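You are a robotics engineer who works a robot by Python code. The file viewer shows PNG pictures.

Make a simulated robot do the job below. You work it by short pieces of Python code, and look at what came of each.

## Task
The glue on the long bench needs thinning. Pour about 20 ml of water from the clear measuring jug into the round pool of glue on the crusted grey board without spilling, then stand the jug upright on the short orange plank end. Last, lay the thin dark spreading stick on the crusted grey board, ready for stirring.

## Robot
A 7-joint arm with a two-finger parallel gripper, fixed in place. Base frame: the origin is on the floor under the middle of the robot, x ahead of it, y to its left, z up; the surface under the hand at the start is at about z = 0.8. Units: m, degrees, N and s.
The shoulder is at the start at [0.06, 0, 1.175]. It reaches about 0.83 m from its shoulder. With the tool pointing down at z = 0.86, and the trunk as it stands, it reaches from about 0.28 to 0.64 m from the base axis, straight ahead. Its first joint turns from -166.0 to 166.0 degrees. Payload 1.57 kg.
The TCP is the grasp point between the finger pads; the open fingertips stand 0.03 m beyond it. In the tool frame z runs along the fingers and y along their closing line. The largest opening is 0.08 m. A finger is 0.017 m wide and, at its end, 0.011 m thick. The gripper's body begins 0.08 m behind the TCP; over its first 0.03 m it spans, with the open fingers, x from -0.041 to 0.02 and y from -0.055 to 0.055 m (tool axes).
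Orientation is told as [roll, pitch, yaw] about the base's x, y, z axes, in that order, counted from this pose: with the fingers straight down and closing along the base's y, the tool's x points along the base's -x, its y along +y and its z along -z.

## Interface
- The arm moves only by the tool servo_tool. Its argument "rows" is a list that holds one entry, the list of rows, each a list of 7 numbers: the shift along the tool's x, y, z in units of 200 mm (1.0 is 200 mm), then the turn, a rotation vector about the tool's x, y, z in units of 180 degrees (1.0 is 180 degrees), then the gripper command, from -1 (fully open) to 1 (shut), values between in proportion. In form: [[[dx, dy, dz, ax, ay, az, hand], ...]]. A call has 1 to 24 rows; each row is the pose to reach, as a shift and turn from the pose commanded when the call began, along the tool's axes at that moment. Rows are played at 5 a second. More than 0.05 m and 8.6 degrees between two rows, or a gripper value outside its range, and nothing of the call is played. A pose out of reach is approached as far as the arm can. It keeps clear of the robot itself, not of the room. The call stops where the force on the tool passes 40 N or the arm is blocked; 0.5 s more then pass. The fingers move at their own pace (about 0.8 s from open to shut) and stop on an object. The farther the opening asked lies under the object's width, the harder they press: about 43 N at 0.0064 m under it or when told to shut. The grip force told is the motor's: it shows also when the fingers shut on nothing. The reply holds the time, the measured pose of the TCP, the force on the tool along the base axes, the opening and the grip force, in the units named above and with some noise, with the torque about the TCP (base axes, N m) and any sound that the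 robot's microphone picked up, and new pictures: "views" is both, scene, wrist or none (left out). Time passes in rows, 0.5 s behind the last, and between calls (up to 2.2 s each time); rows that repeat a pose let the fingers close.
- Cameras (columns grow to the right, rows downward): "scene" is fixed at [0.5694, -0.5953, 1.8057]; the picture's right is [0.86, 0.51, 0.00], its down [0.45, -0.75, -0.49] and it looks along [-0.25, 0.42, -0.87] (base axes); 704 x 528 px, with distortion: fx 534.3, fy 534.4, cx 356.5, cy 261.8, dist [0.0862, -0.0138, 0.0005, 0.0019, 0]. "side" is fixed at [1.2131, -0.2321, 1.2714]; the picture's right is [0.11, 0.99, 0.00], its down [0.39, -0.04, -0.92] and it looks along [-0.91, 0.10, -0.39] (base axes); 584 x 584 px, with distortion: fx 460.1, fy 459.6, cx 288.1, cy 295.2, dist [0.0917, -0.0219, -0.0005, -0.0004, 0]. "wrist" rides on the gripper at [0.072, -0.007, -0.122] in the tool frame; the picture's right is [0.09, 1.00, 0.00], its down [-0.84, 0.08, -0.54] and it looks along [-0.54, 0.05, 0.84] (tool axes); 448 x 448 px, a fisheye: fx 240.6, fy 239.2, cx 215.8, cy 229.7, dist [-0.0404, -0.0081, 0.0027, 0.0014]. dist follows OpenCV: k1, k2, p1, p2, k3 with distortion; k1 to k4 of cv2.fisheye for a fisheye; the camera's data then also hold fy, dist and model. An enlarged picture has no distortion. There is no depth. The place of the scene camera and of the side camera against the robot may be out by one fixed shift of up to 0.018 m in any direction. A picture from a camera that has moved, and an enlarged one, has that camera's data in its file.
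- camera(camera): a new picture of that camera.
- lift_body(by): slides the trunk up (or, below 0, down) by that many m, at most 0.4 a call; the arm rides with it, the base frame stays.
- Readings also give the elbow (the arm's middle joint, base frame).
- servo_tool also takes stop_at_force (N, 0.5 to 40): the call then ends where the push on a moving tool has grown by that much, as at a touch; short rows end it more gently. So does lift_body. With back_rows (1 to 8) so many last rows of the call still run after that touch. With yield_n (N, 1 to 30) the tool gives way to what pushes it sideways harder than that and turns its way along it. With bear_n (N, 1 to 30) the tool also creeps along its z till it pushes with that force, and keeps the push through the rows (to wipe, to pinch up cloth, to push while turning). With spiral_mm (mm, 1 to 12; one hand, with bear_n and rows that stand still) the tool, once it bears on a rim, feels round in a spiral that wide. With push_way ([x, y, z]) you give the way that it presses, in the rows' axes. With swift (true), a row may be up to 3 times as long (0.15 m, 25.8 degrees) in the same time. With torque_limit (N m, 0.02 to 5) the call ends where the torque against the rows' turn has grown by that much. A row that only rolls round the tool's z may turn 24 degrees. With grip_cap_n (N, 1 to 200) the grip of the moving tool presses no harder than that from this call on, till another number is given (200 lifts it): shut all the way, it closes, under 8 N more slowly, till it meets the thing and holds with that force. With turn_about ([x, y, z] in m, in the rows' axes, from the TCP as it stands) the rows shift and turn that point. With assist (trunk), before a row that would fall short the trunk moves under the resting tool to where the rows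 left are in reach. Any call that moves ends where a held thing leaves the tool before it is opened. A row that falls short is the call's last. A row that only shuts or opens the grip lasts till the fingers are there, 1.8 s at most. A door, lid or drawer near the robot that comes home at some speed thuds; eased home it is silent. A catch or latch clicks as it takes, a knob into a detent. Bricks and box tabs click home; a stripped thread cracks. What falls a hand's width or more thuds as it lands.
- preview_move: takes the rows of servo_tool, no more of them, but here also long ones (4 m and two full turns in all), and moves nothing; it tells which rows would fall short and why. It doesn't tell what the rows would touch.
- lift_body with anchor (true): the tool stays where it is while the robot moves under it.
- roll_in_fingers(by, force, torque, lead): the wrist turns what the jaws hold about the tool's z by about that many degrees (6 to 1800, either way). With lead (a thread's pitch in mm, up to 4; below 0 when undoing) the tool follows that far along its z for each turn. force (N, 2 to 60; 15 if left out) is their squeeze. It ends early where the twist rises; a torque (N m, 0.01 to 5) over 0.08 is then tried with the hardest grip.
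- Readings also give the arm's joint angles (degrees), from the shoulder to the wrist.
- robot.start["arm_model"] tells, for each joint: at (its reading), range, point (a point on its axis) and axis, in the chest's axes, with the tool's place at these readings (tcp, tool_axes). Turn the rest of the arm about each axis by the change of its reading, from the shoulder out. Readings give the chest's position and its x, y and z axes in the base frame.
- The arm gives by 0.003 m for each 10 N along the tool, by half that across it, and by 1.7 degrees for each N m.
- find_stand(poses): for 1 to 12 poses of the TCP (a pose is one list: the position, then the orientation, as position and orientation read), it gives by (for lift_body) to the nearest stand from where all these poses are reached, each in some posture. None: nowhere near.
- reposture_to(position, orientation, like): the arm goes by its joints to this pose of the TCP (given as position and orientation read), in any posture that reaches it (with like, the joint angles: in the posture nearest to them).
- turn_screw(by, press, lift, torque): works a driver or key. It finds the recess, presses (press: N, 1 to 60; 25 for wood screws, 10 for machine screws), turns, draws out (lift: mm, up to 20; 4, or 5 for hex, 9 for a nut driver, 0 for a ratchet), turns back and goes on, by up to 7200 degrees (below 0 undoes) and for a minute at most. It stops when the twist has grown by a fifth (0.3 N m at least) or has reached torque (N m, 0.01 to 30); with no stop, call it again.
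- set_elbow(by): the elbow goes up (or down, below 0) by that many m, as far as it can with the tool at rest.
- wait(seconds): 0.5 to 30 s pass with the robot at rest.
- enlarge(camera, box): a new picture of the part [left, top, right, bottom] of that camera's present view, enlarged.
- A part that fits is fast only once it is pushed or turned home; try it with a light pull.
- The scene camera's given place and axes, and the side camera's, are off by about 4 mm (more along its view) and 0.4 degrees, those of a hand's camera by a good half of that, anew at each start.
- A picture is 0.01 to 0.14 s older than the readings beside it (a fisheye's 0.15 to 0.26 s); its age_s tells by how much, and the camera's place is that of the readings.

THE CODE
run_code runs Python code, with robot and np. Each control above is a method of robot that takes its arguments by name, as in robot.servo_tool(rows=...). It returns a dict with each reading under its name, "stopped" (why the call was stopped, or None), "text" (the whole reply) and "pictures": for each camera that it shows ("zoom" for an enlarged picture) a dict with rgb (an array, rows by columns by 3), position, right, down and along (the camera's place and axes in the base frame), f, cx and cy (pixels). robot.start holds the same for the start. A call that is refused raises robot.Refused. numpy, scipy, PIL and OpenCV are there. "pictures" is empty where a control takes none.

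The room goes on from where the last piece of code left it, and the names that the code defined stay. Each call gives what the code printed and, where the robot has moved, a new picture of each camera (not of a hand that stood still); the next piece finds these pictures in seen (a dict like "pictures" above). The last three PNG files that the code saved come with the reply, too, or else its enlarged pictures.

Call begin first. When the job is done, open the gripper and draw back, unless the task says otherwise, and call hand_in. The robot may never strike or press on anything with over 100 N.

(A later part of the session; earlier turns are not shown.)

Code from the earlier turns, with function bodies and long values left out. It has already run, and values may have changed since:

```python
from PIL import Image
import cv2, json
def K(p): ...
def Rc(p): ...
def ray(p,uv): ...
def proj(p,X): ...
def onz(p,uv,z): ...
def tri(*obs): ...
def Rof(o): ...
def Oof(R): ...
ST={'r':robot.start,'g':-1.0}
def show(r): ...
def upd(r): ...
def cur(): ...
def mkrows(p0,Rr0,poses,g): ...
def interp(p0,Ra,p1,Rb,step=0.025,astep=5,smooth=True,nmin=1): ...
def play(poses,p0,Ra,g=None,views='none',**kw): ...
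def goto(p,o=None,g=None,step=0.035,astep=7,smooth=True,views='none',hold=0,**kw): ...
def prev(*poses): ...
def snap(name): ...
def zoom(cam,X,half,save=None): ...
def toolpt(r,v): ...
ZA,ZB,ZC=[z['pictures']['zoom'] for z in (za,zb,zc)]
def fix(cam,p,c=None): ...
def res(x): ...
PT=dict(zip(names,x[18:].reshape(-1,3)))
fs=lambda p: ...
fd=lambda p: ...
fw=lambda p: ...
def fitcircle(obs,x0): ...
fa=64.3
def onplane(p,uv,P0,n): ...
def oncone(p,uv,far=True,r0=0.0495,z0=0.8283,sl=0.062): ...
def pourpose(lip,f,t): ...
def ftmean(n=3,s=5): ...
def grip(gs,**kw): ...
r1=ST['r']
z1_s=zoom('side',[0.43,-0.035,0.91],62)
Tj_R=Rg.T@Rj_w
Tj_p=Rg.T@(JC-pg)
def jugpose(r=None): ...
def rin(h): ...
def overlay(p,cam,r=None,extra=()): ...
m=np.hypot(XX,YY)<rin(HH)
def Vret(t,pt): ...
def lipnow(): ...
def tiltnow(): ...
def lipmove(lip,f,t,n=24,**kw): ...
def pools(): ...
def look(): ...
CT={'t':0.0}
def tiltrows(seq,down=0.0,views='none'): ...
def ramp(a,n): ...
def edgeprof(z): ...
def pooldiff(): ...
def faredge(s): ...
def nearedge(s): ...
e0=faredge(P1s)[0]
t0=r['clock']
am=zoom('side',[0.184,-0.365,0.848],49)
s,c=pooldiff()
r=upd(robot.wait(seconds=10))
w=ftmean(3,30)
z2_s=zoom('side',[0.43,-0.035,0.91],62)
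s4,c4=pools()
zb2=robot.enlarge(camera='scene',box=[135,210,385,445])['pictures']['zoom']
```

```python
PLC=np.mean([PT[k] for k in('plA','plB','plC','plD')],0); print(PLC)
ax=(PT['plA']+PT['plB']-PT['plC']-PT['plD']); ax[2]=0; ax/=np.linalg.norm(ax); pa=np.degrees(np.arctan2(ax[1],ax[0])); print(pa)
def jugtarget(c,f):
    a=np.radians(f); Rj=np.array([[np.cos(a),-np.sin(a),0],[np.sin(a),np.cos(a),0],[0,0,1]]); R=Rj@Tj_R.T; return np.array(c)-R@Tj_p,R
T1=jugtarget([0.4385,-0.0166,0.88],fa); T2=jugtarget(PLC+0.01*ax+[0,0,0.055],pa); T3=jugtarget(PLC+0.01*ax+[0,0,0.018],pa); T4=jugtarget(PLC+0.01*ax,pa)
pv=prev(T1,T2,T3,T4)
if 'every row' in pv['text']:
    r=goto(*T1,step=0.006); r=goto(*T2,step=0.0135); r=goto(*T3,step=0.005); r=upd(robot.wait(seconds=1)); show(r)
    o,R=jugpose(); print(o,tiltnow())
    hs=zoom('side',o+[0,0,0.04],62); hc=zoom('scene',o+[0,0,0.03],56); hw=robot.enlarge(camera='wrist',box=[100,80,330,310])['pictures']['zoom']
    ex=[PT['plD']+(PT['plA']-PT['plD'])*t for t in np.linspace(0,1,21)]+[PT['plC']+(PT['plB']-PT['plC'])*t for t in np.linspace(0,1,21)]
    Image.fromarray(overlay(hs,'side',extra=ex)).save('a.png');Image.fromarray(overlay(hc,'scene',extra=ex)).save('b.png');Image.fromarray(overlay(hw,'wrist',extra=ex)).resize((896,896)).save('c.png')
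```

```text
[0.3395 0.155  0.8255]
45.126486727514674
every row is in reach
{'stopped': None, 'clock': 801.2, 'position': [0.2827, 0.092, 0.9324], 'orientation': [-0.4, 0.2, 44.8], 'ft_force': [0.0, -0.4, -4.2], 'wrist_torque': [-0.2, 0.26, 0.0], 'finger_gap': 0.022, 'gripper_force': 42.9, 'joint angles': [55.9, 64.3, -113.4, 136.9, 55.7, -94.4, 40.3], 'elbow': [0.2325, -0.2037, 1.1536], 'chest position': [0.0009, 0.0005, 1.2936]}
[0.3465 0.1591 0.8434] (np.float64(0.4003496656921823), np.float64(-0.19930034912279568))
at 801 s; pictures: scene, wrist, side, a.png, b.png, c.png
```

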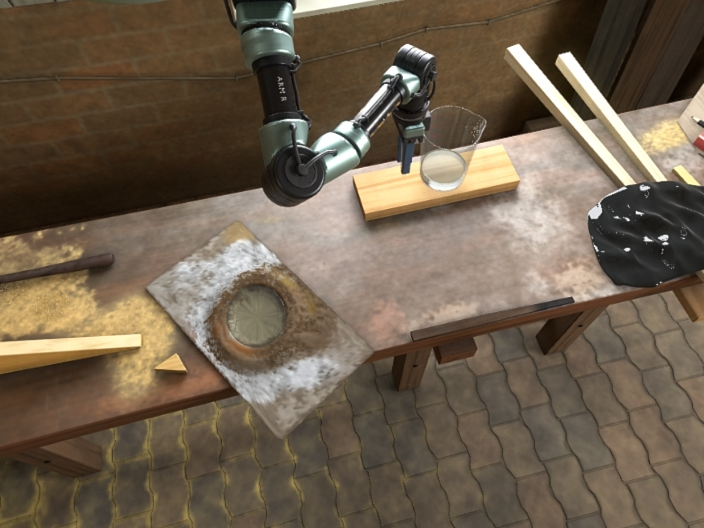

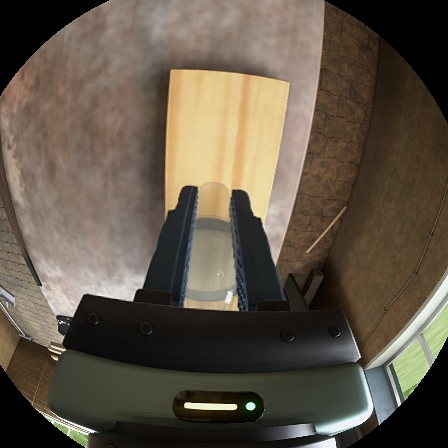

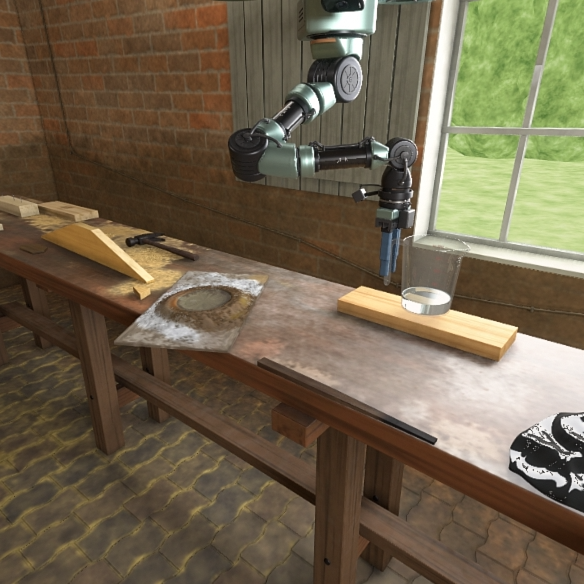

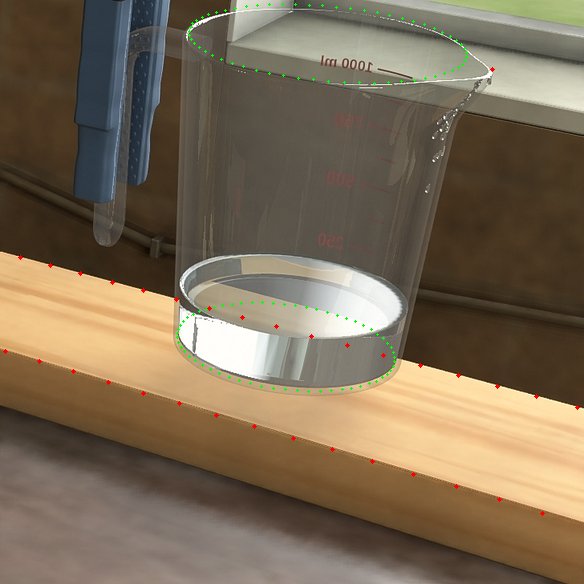

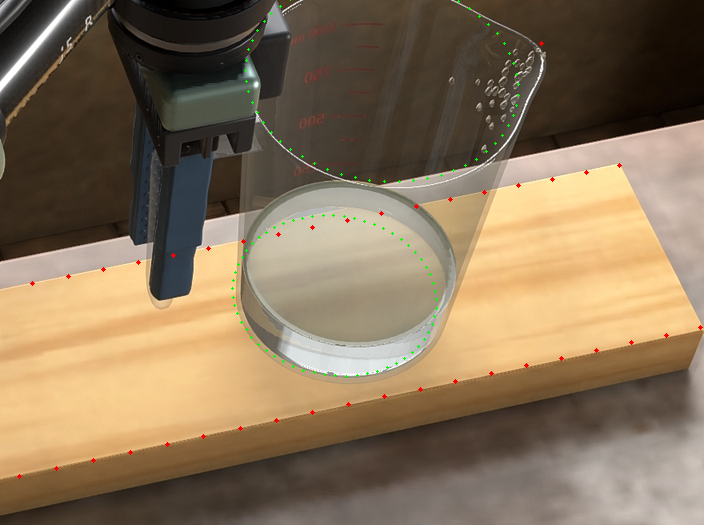

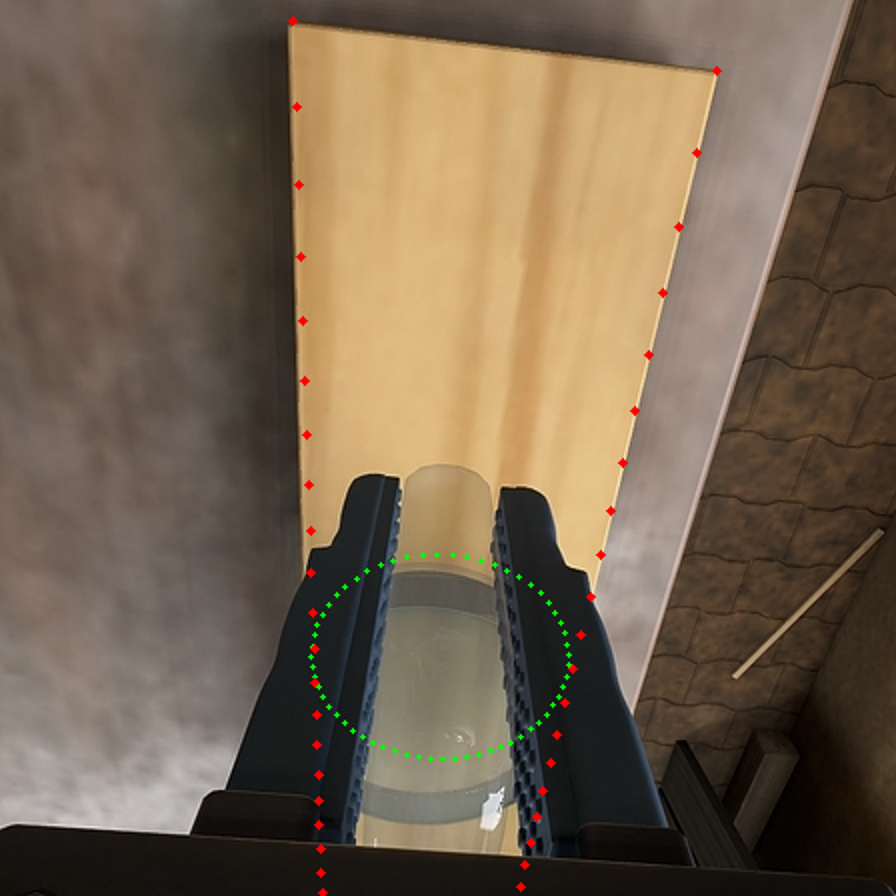

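```python
nrm=np.array([-ax[1],ax[0],0])
def rel(d,n=5,g=None,hold=0,smooth=False,**kw):
    p,R=cur(); d=R.T@np.array(d,float)/0.2
    if g is not None: ST['g']=g
    s=np.arange(1,n+1)/n
    if smooth: s=(1-np.cos(np.pi*s))/2
    rows=[[*map(float,d*a),0,0,0,float(ST['g'])] for a in list(s)+[1]*hold]
    r=upd(robot.servo_tool(rows=[rows],views='none',**kw))
    if r['stopped']: print('STOPPED',r['stopped'])
    return r
r=rel(0.003*nrm+[0,0,-0.010],n=10,smooth=True); print(jugpose()[0],(jugpose()[0]-PLC)@nrm)
for i in range(12):
    r=rel([0,0,-0.0012],n=2)
    r=upd(robot.wait(seconds=1)); print(jugpose()[0],r['orientation'],r['mean force'],r['wrist_torque'])
    if r['mean force'][2]>-0.9: break
o,R=jugpose(); print((o-PLC)@nrm)
hs=zoom('side',o+[0,0,0.04],62); hc=zoom('scene',o+[0,0,0.03],56)
```

```text
[0.3453 0.1612 0.8324] 0.00026475867832374003
[0.3456 0.1604 0.8322] [-0.4, 0.2, 44.8] [0.13, 0.04, -3.14] [-0.24, 0.23, -0.03]
[0.3453 0.1601 0.8318] [-0.4, 0.2, 44.8] [0.08, 0.03, -3.6] [-0.24, 0.2, -0.01]
[0.345  0.1613 0.8304] [-0.4, 0.1, 44.8] [0.23, -0.02, -3.21] [-0.18, 0.23, -0.01]
[0.3442 0.1615 0.8297] [-0.4, 0.1, 44.8] [-0.14, -0.23, -3.06] [-0.21, 0.25, -0.02]
[0.3434 0.161  0.8277] [-0.4, 0.1, 44.8] [-0.16, 0.02, -3.01] [-0.2, 0.21, 0.02]
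[0.3452 0.1615 0.8286] [-0.2, -0.1, 44.9] [-0.56, -1.22, 0.32] [-0.09, 0.22, 0.0]
0.000522554843678261
at 813 s; pictures: scene, wrist, side, 232_zoom.png, 233_zoom.png
```

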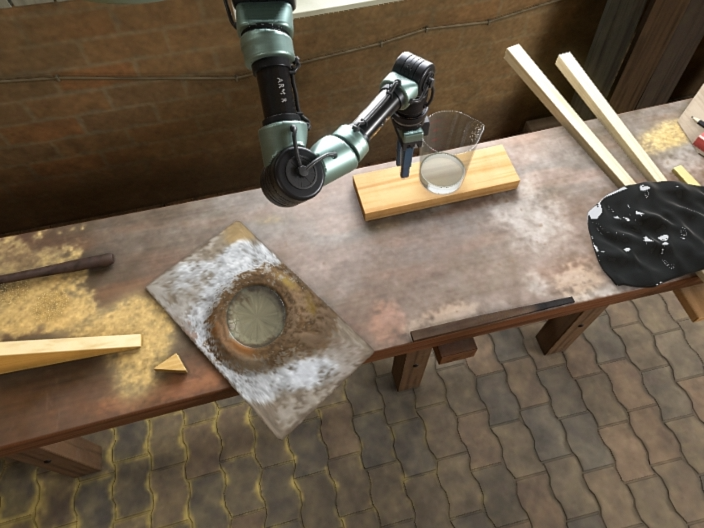

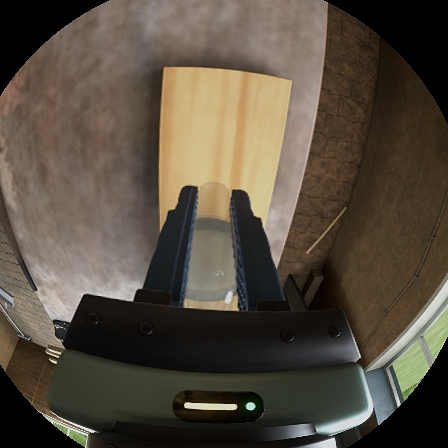

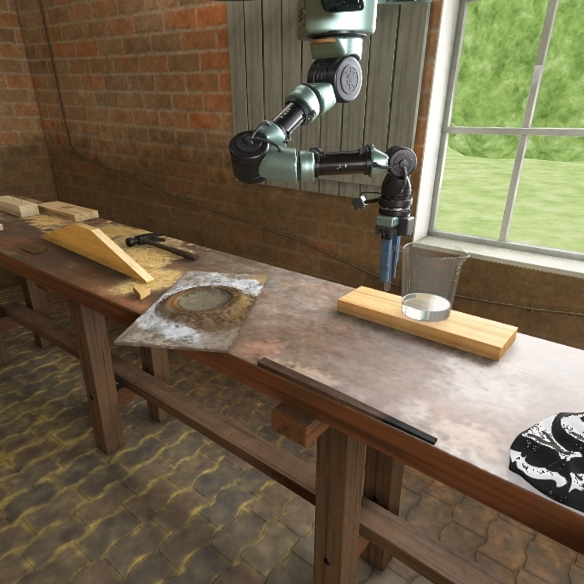

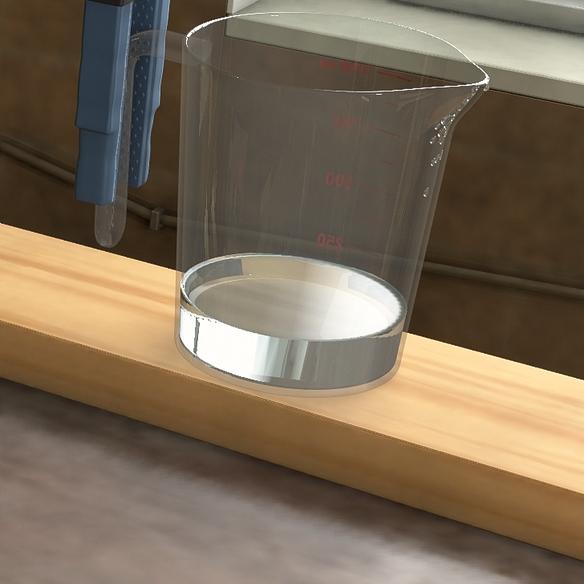

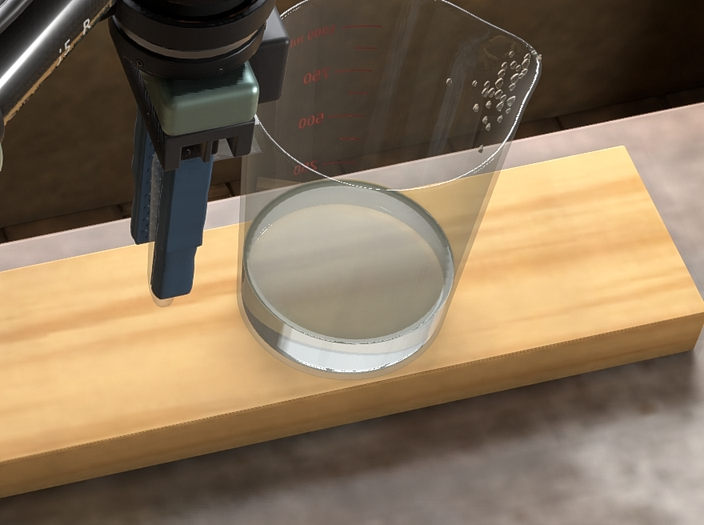

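```python
r=grip([0.6,0.5,0.45,0.4,0.35,0.3,0.2,0.0,-0.2,-0.4,-0.4,-0.4]); show(r)
r=rel([0,0,0.02],n=6,stop_at_force=4); show(r)
r=upd(robot.lift_body(by=0.12)); show(r)
hs=zoom('side',o+[0,0,0.04],62); hc=zoom('scene',o+[0,0,0.03],56)
```

```text
{'stopped': None, 'clock': 816.7, 'position': [0.2814, 0.0954, 0.9159], 'orientation': [-0.4, 0.1, 44.9], 'ft_force': [0.1, -0.1, 0.5], 'wrist_torque': [0.0, 0.03, 0.01], 'finger_gap': 0.0557, 'gripper_force': 0.1, 'joint angles': [55.8, 63.2, -116.4, 135.1, 52.9, -92.6, 40.0], 'elbow': [0.2281, -0.2022, 1.147], 'chest position': [0.0007, 0.0004, 1.2936]}
{'stopped': None, 'clock': 818.3, 'position': [0.2809, 0.0946, 0.9338], 'orientation': [-0.5, 0.1, 44.9], 'ft_force': [0.2, -0.4, 0.5], 'wrist_torque': [-0.02, 0.0, 0.02], 'finger_gap': 0.0557, 'gripper_force': 0.1, 'joint angles': [55.3, 63.9, -113.1, 137.1, 55.7, -95.1, 40.8], 'elbow': [0.2321, -0.201, 1.1497], 'chest position': [0.0007, 0.0004, 1.2936]}
{'stopped': None, 'clock': 820.4, 'position': [0.2821, 0.096, 1.0543], 'orientation': [-0.4, 0.1, 44.9], 'ft_force': [-0.6, 1.2, -0.2], 'wrist_torque': [0.01, -0.03, -0.02], 'finger_gap': 0.0557, 'gripper_force': 0.0, 'joint angles': [55.1, 64.3, -113.1, 137.2, 56.0, -94.8, 41.1], 'elbow': [0.2353, -0.1988, 1.2701], 'chest position': [0.0007, 0.0004, 1.4131]}
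at 820 s; pictures: scene, wrist, side, 238_zoom.png, 239_zoom.png
```

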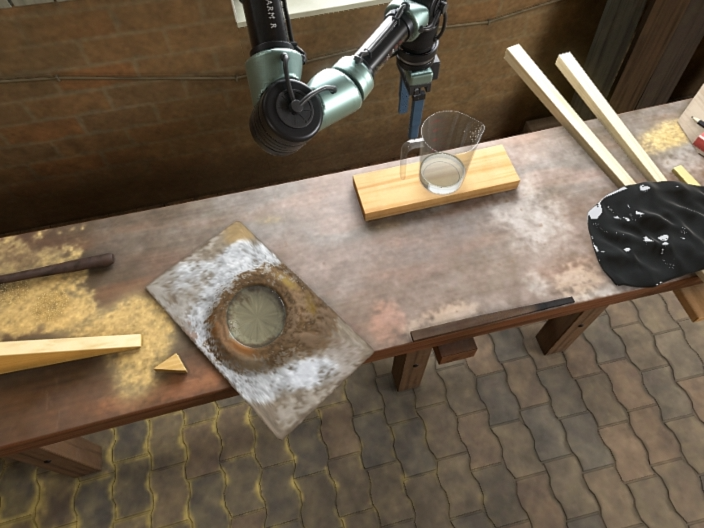

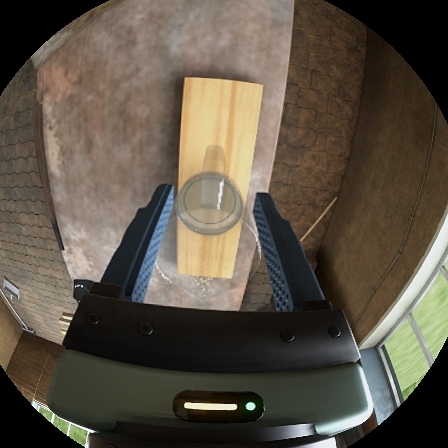

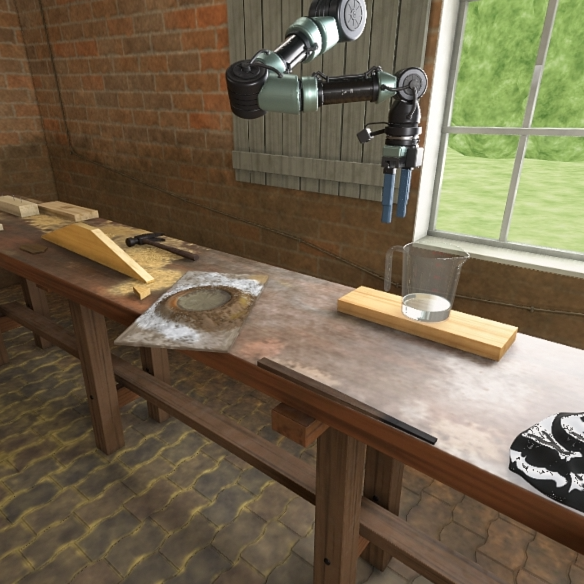

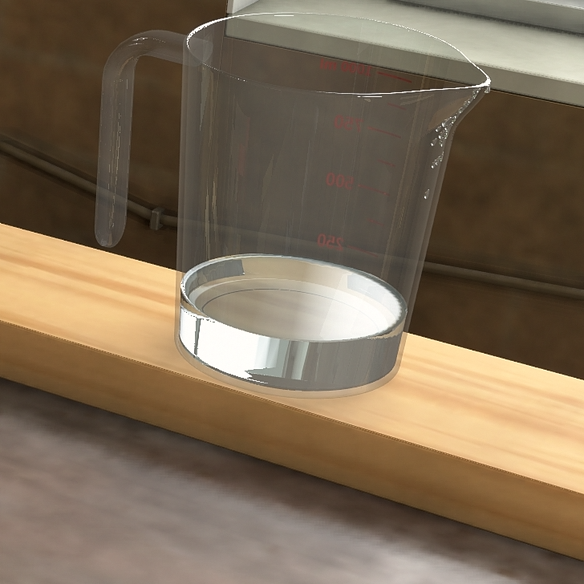

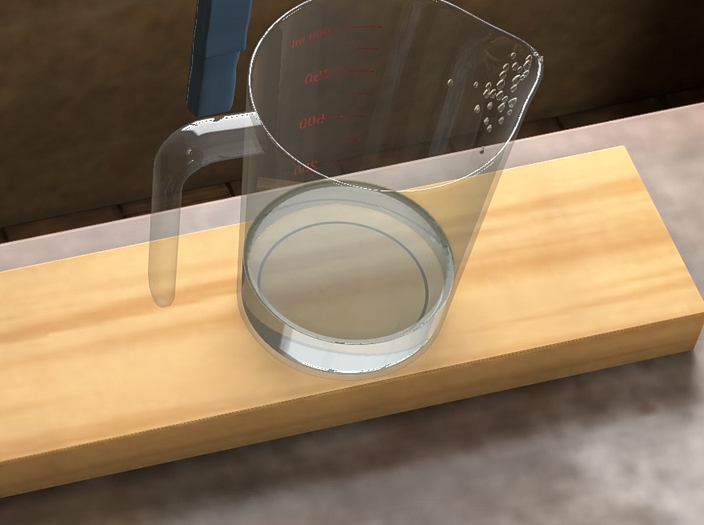

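```python
r=goto([0.31,-0.05,1.07],[0,0,40],g=-1.0)
r=goto([0.28,-0.22,1.08],[0,0,20])
r=upd(robot.lift_body(by=-0.12)); show(r)
BV=[]
bu=(PT['bdA']+PT['bdB']-PT['bdC']-PT['bdD']); bu[2]=0; bu/=np.linalg.norm(bu); bv=np.array([-bu[1],bu[0],0]); BC=np.mean([PT[k] for k in('bdA','bdB','bdC','bdD')],0); print(BC,bu)
for (u,v) in [(0.06,0.10),(0.06,0.03),(0.06,-0.04),(0.0,-0.04),(0.0,0.03),(-0.06,0.03),(-0.06,-0.03)]:
    p=BC+u*bu+v*bv; p[2]=0.95
    r=goto(p,[0,0,-14.5]); r=upd(robot.wait(seconds=0.8))
    BV.append(robot.camera(camera='wrist')['pictures']['wrist'])
show(r)
```

```text
{'stopped': None, 'clock': 826.1, 'position': [0.2797, -0.2195, 0.9635], 'orientation': [0.0, 0.2, 20.0], 'ft_force': [0.8, 0.0, -0.3], 'wrist_torque': [0.0, -0.02, 0.0], 'finger_gap': 0.0797, 'gripper_force': 0.1, 'joint angles': [107.8, 84.8, -108.7, 125.4, 74.7, -78.3, 0.1], 'elbow': [-0.0022, -0.2923, 1.2553], 'chest position': [-0.0004, 0.0006, 1.2941]}
[ 0.1838 -0.3249  0.8015] [ 0.9667 -0.256   0.    ]
{'stopped': None, 'clock': 840.3, 'position': [0.1166, -0.3376, 0.9537], 'orientation': [0.0, 0.3, -14.4], 'ft_force': [0.1, -0.3, -0.4], 'wrist_torque': [0.02, 0.04, 0.02], 'finger_gap': 0.0797, 'gripper_force': 0.1, 'joint angles': [138.3, 87.9, -110.0, 117.9, 78.4, -73.7, -4.0], 'elbow': [-0.1446, -0.2227, 1.2666], 'chest position': [-0.0009, -0.0004, 1.29]}
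at 840 s; pictures: scene, wrist, side
```

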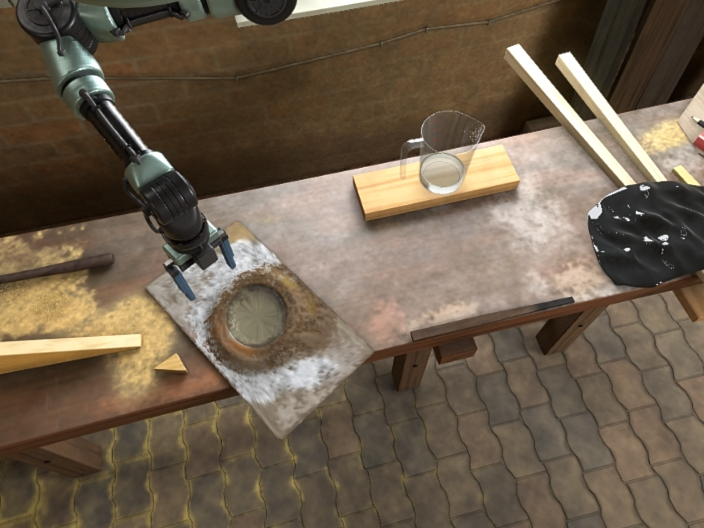

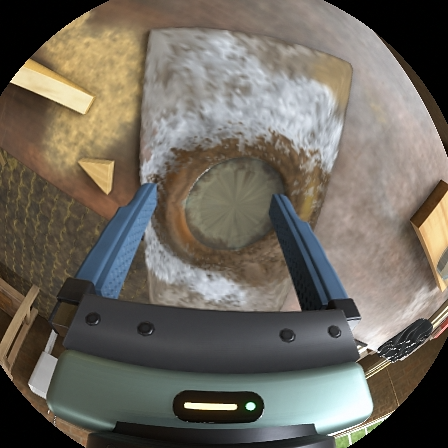

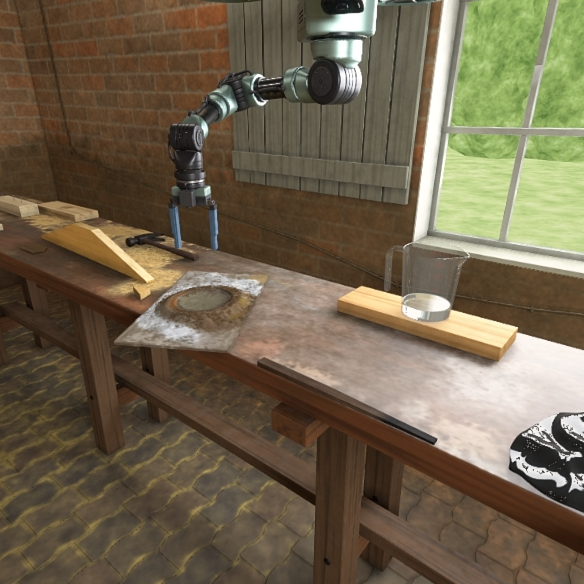

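```python
us=np.arange(-0.23,0.23,0.001); vs=np.arange(-0.135,0.135,0.001); UU,VV=np.meshgrid(us,vs)
def ortho(q,z):
    X=BC[None,None,:]+UU[...,None]*bu+VV[...,None]*bv; X[...,2]=z
    c=(X.reshape(-1,3)-q['position'])@Rc(q).T
    if q.get('model')=='fisheye':
        rr=np.hypot(c[:,0],c[:,1]); th=np.arctan2(rr,c[:,2]); k=q['dist']; td=th*(1+k[0]*th**2+k[1]*th**4+k[2]*th**6+k[3]*th**8)
        x=q['f']*td*c[:,0]/rr+q['cx']; y=q['fy']*td*c[:,1]/rr+q['cy']
    else: x=q['f']*c[:,0]/c[:,2]+q['cx']; y=q['f']*c[:,1]/c[:,2]+q['cy']
    return cv2.remap(q['rgb'],x.reshape(UU.shape).astype(np.float32),y.reshape(UU.shape).astype(np.float32),cv2.INTER_LINEAR)
def hp(im):
    g=np.log(im.astype(np.float32).mean(2)+10); return cv2.GaussianBlur(g,(0,0),1.2)-cv2.GaussianBlur(g,(0,0),5)
def ncc(a,b,s=6):
    G=lambda x:cv2.GaussianBlur(x,(0,0),s); return G(a*b)/np.sqrt(G(a*a)*G(b*b)+1e-9)
zs=np.arange(0.792,0.835,0.001); qa,qb=fs(ZA),fd(ZB)
vol=np.array([ncc(hp(ortho(qa,z)),hp(ortho(qb,z))) for z in zs]); Hm=zs[vol.argmax(0)]; cf=vol.max(0)
import matplotlib; matplotlib.use('Agg'); import matplotlib.pyplot as plt
fig,axs=plt.subplots(2,1,figsize=(11,12))
axs[0].imshow(ortho(qa,0.803),origin='lower',extent=[-.23,.23,-.135,.135])
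m=axs[1].imshow(np.where(cf>0.45,Hm,np.nan),origin='lower',extent=[-.23,.23,-.135,.135],cmap='turbo',vmin=0.795,vmax=0.83); plt.colorbar(m,orientation='horizontal')
plt.tight_layout(); plt.savefig('a.png',dpi=90)
```

```text
Traceback (most recent call last):
  File "code31", line 17, in <module>
    import matplotlib; matplotlib.use('Agg'); import matplotlib.pyplot as plt
    ^^^^^^^^^^^^^^^^^
ModuleNotFoundError: No module named 'matplotlib'
at 840 s; pictures: none, as the robot has not moved
```

```python
col=cv2.applyColorMap(np.clip((Hm-0.795)/0.035*255,0,255).astype(np.uint8),cv2.COLORMAP_TURBO)[...,::-1].copy(); col[cf<0.45]=0
Image.fromarray(np.vstack([ortho(qa,0.803)[::-1],col[::-1]])).resize((920,1080),Image.NEAREST).save('a.png')
print('      '+' '.join('%4d'%(u*1000) for u in us[20:450:20].round(3)))
for j in range(245,15,-10):
    print('%5d '%round(vs[j]*1000)+' '.join(('%4d'%round((Hm[j,i]-0.8)*1000) if cf[j,i]>0.5 else '   .') for i in range(20,450,20)))
```

```text
-210 -190 -170 -150 -130 -110  -90  -70  -50  -30  -10   10   30   50   70   90  110  130  150  170  190  210
  110    0    1    1    1    2    3    3    2    2    2    2    2    3    3    3    4    4    4    4    4    4   -2
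  100    1    1    1    2    2    2    2    2    3    3    3    3    4    3    3    4    4    4    4    4    4   -2
   90    1    1    2    2    2    2    2    .    .    9   13   14    5    4    3    3    4    4    4    4    4   -2
   80    1    1    2    2    2    2    3    .    .   13   14   15   14   10    4    3    4    3    4    4    4   -2
   70    1    1    2    2    2    3    7    .   13   14   14   14   14   12    5    3    4    3    3    4    4    5
   60    1    1    2    2    2    4    9   12   14   13   12   13   14   14   11    3    3    4    4    4    4    5
   50    1    1    2    2    3    .    4   13   12   12   12   12   -7    .   14    6    3    4    4    4    4    4
   40    1    1    1    2    3    .    .   14   11    9    8   11   11    9   15    8    4    4    4    4    4    4
   30    1    1    1    2    3    .   27   13    9    8    8    8    9    9   15    8    4    4    4    4    4    4
   20    1    1    1    2    3    .   13   12    8    8    8    8    9    .   14   15    4    4    4    4    4    4
   10    1    1    2    2    3    .   13   13    8    7    8    7    8    .   14   14    7    4    4    4    4    4
    0    1    1    2    2    3    .   14   13    8    7    8    7    8    9    .   14    7    4    4    4    4    5
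  -10    1    1    2    2    2    .   14   14    8    7    8    8    8    9   15   14    7    4    4    5    4    5
  -20    1    1    2    1    2    .   14   14    9    8    8    8    8    9   15   14    7    4    4    5    4    5
  -30    1    2    2    2    2    .    .   14    9    8    8    8    8   10   15   14    7    4    5    4    4    5
  -40    1    2    2    2    2    .    .    .   13    8    8    8    8   13   15   14    5    5    4    4    4    5
  -50    1    2    2    2    2    3    .   12    .   11   12   13   16   15   15    8    5    5    4    4    4    5
  -60    1    1    2    2    2    2    6    .    .   14   13   13   16   15   15    7    5    5    4    5    4   -1
  -70    1    1    2    2    2    2    4    .    4    2   14   14   15   15   15    6    5    5    4    4    4   -1
  -80    1    1    2    2    2    2    3    3    .   11   14   14   15   16    8    6    5    5    4    4    5   -1
  -90    1    1    1    2    2    2    3    3    .    1   13   34   14    6    6    4    5    5    5    5    5    5
 -100    1    1    2    2    2    2    3    3    4    3    .    4    5    5    4    4    5    5    5    4    5    5
 -110    1    1    1    1    1    2    2    3    3    3    4    4    4    4    4    5    6    6    6    5    5    .
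at 840 s; pictures: a.png
```

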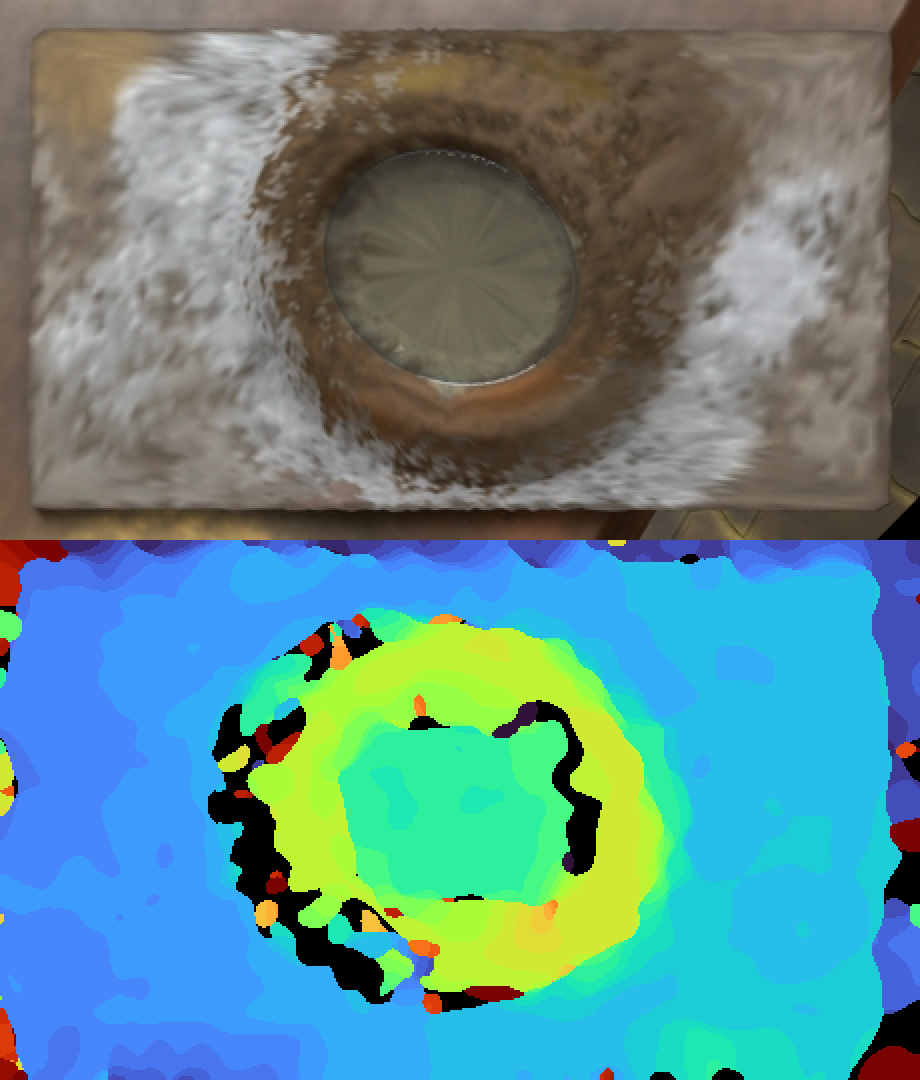

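```python
r=goto([0.35,-0.27,0.97],[0,0,15],g=0.0)
r=upd(robot.lift_body(by=-0.08,anchor=True)); show(r)
r=goto([0.565,-0.11,0.90],[0,0,44.3]); r=upd(robot.wait(seconds=0.8)); show(r); rs=r
SW=robot.camera(camera='wrist')['pictures']['wrist']
sc1=zoom('scene',[0.49,-0.18,0.805],44); sc2=zoom('scene',[0.69,0.015,0.80],44)
sd1=zoom('side',[0.49,-0.18,0.805],49); sd2=zoom('side',[0.69,0.015,0.80],49)
Image.fromarray(np.hstack([sc1['rgb'],sc2['rgb']])).save('a.png');Image.fromarray(np.hstack([sd1['rgb'],sd2['rgb']])).save('b.png');Image.fromarray(SW['rgb']).resize((896,896),Image.BICUBIC).save('c.png')
```

```text
{'stopped': None, 'clock': 844.6, 'position': [0.349, -0.2729, 0.9682], 'orientation': [-0.1, -0.1, 15.0], 'ft_force': [-0.1, 0.5, 0.1], 'wrist_torque': [-0.01, -0.01, 0.01], 'finger_gap': 0.0398, 'gripper_force': 0.1, 'joint angles': [97.6, 90.4, -94.2, 108.9, 88.9, -85.9, -3.6], 'elbow': [0.0455, -0.3002, 1.2175], 'chest position': [0.0001, 0.0004, 1.2159]}
{'stopped': None, 'clock': 848.5, 'position': [0.5663, -0.1101, 0.899], 'orientation': [0.0, 0.2, 44.2], 'ft_force': [-0.8, 0.8, 0.7], 'wrist_torque': [0.01, 0.01, 0.0], 'finger_gap': 0.0398, 'gripper_force': 0.1, 'joint angles': [47.7, 82.6, -96.0, 70.3, 84.9, -81.9, -20.8], 'elbow': [0.282, -0.198, 1.166], 'chest position': [-0.0013, 0.0, 1.2115]}
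at 848 s; pictures: scene, wrist, side, a.png, b.png, c.png
```

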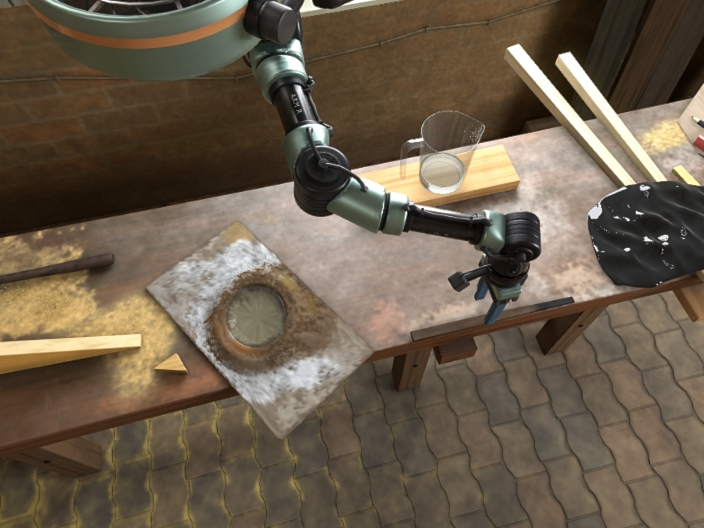

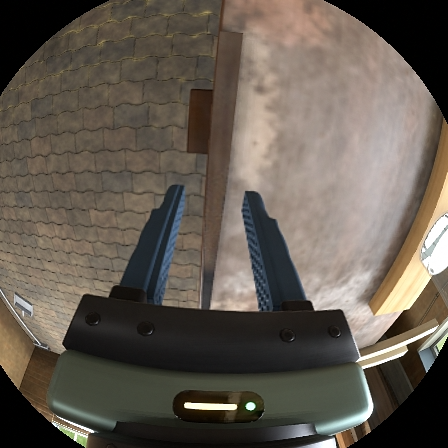

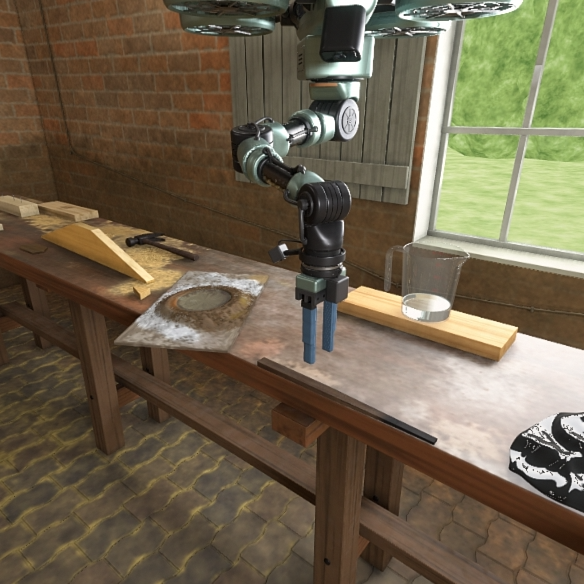

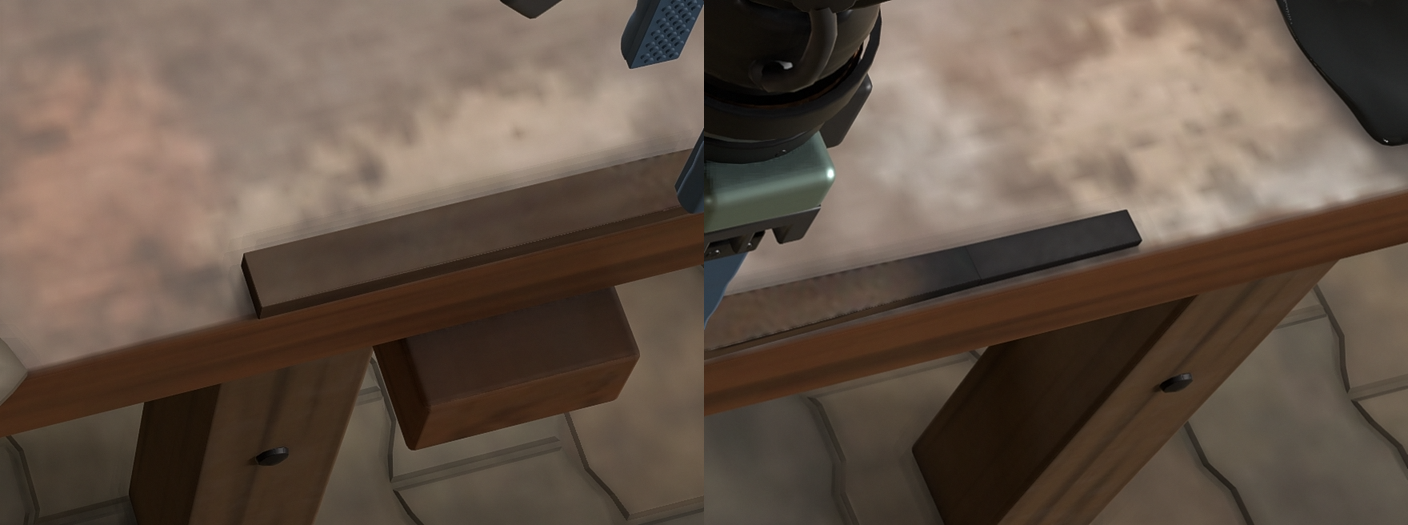

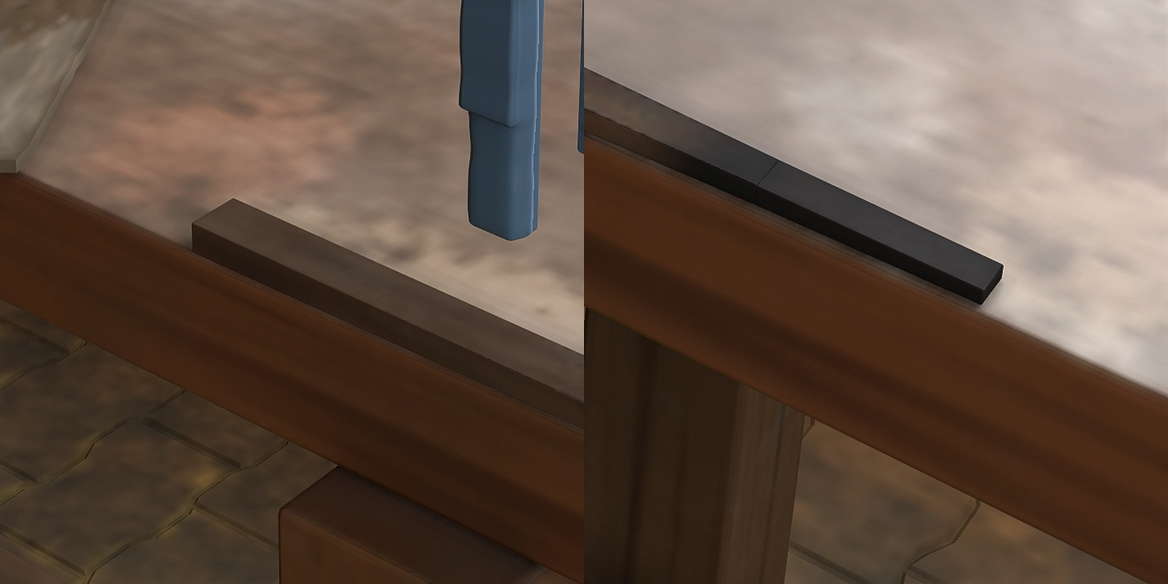

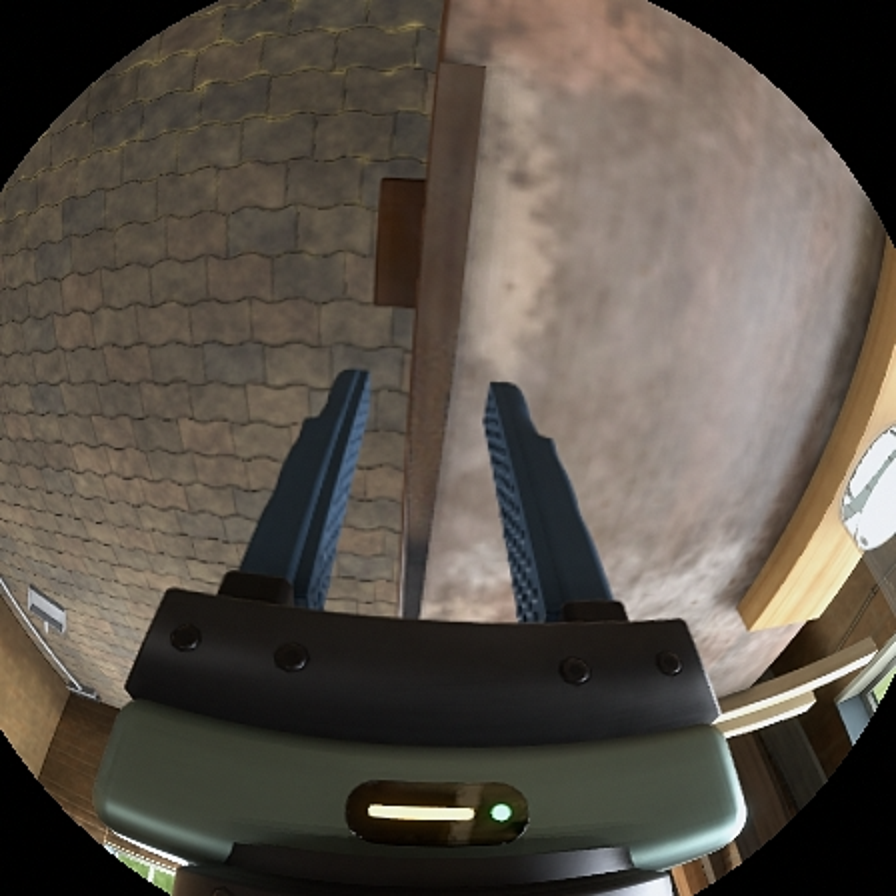

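```python
c={}
c['thick far top']=tri((fs(sc1),(244,254)),(fd(sd1),(234,198)))
c['thick near top']=tri((fs(sc1),(262,305)),(fd(sd1),(192,223)))
c['thick near bot']=tri((fs(sc1),(259,318)),(fd(sd1),(192,252)))
c['thin far top']=tri((fs(sc2),(1127-704,210)),(fd(sd2),(1003-584,264)))
c['thin near top']=tri((fs(sc2),(1141-704,239)),(fd(sd2),(983-584,291)))
c['thin near bot']=tri((fs(sc2),(1138-704,245)),(fd(sd2),(982-584,304)))
for k,v in c.items(): print(k,v)
E0=(c['thick far top'][0]+c['thick near top'][0])/2; E1=(c['thin far top'][0]+c['thin near top'][0])/2
sa=E1-E0; sa[2]=0; SL=np.linalg.norm(sa); sa/=SL; sn=np.array([-sa[1],sa[0],0]); sang=np.degrees(np.arctan2(sa[1],sa[0])); print(E0,E1,SL,sang)
for uv in [(440,63),(486,66),(421,250),(467,250),(413,380),(453,380),(408,480),(440,480)]:
    X=onz(fw(SW),np.array(uv)/2-.25,0.808)-E0; print(uv,round(X@sa,4),round(X@sn,4))
for uv in [(600,177),(600,230),(670,157),(670,210)]:
    X=onz(fs(sc1),uv,0.808)-E0; print('sc',uv,round(X@sa,4),round(X@sn,4))
```

```text
thick far top (array([ 0.4635, -0.1968,  0.8099]), [0.0, 0.0])
thick near top (array([ 0.477 , -0.2103,  0.8102]), [0.6, 0.6])
thick near bot (array([ 0.4772, -0.2107,  0.7997]), [0.5, 0.5])
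thin far top (array([0.7059, 0.0402, 0.8034]), [0.2, 0.2])
thin near top (array([0.7138, 0.0323, 0.8028]), [0.1, 0.1])
thin near bot (array([0.7142, 0.0321, 0.7991]), [0.1, 0.1])
[ 0.4703 -0.2035  0.81  ] [0.7098 0.0363 0.8031] 0.338945480436597 45.02497259470736
(440, 63) -0.0006 -0.0096
(486, 66) -0.0014 0.0098
(421, 250) 0.0897 -0.0105
(467, 250) 0.088 0.0094
(413, 380) 0.1532 -0.0097
(453, 380) 0.1516 0.0093
(408, 480) 0.212 -0.0089
(440, 480) 0.2106 0.0083
sc (600, 177) 0.1235 0.0069
sc (600, 230) 0.1169 -0.011
sc (670, 157) 0.1487 0.0079
sc (670, 210) 0.1419 -0.01
at 848 s; pictures: none, as the robot has not moved
```

```python
SG=E0+0.137*sa-0.0004*sn; SG[2]=0.85
r=goto(SG,[0,0,sang],g=0.1,step=0.01); show(r); print((cur()[0]-SG)@sa,(cur()[0]-SG)@sn)
zw=robot.enlarge(camera='wrist',box=[155,130,275,250])['pictures']['zoom']
zs_=zoom('side',SG-[0,0,0.03],49); zc_=zoom('scene',SG-[0,0,0.03],44)
```

```text
{'stopped': None, 'clock': 850.3, 'position': [0.5671, -0.1073, 0.8495], 'orientation': [0.1, -0.3, 45.0], 'ft_force': [0.0, -0.6, 0.2], 'wrist_torque': [-0.03, -0.04, 0.02], 'finger_gap': 0.0358, 'gripper_force': 0.1, 'joint angles': [45.7, 77.7, -98.7, 65.7, 82.2, -77.0, -23.2], 'elbow': [0.2853, -0.1877, 1.1473], 'chest position': [0.0001, -0.001, 1.2136]}
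-0.0004830399861279175 -9.84455833211507e-05
at 850 s; pictures: scene, wrist, side, 277_zoom.png, 278_zoom.png, 279_zoom.png
```

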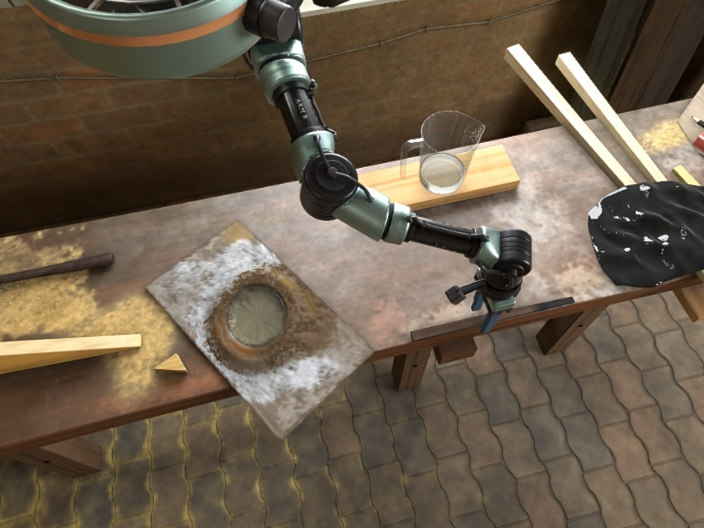

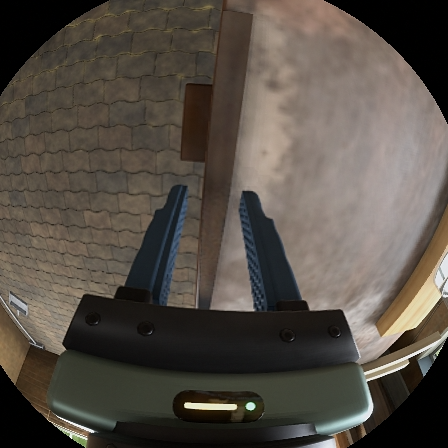

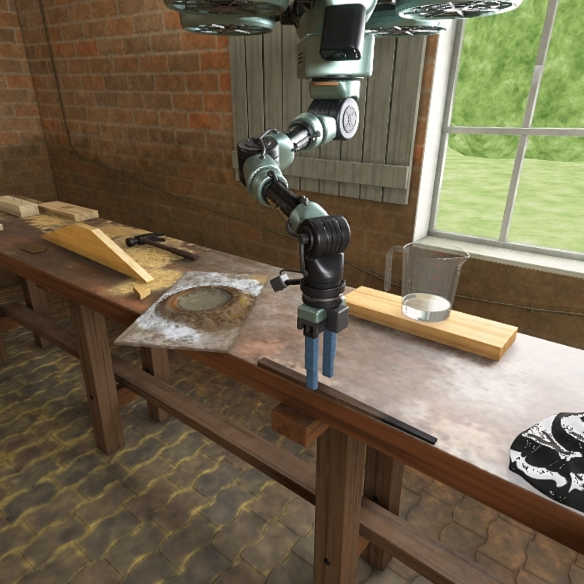

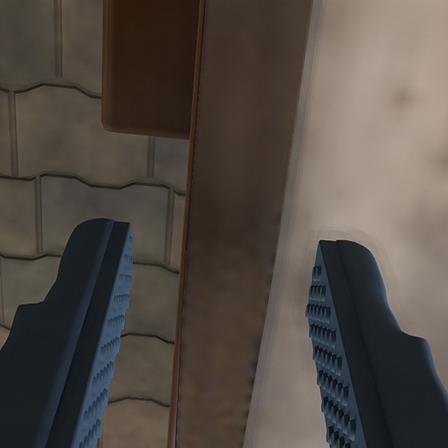

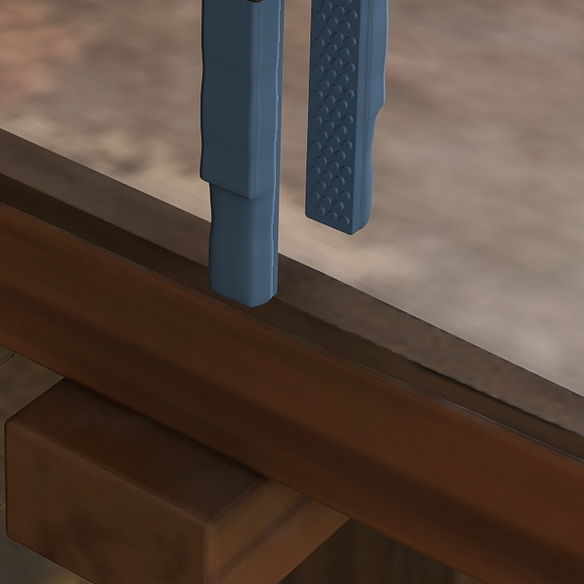

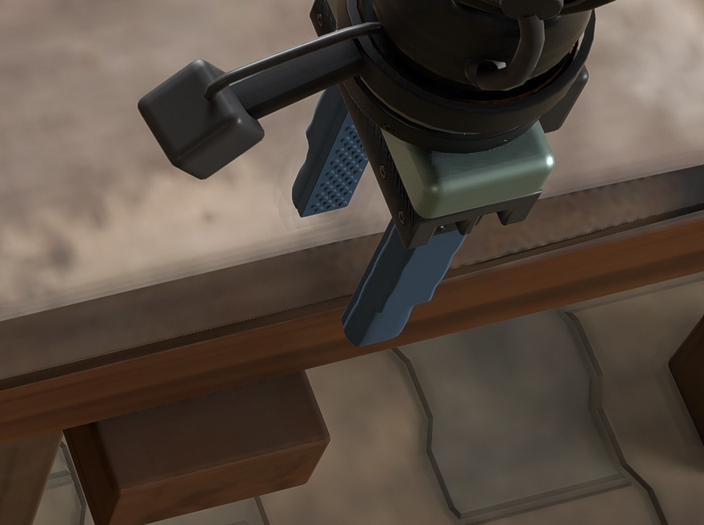

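```python
r=rel(0.001*sn+[0,0,0.8315-cur()[0][2]],n=10,stop_at_force=3); show(r); print((cur()[0]-SG)@sn)
r=upd(robot.wait(seconds=1)); print(r['mean force'])
zw=robot.enlarge(camera='wrist',box=[155,130,275,250])['pictures']['zoom']
zs_=zoom('side',SG-[0,0,0.03],49)
```

```text
{'stopped': None, 'clock': 852.6, 'position': [0.5687, -0.1069, 0.8329], 'orientation': [0.0, -0.2, 45.0], 'ft_force': [0.2, 0.1, -0.6], 'wrist_torque': [-0.02, -0.01, 0.01], 'finger_gap': 0.0358, 'gripper_force': 0.0, 'joint angles': [45.1, 76.0, -99.1, 64.2, 81.1, -75.7, -23.8], 'elbow': [0.284, -0.1821, 1.1335], 'chest position': [0.0001, -0.001, 1.2136]}
-0.000947590030767135
[0.04, -0.1, 0.08]
at 854 s; pictures: scene, wrist, side, 283_zoom.png, 284_zoom.png
```

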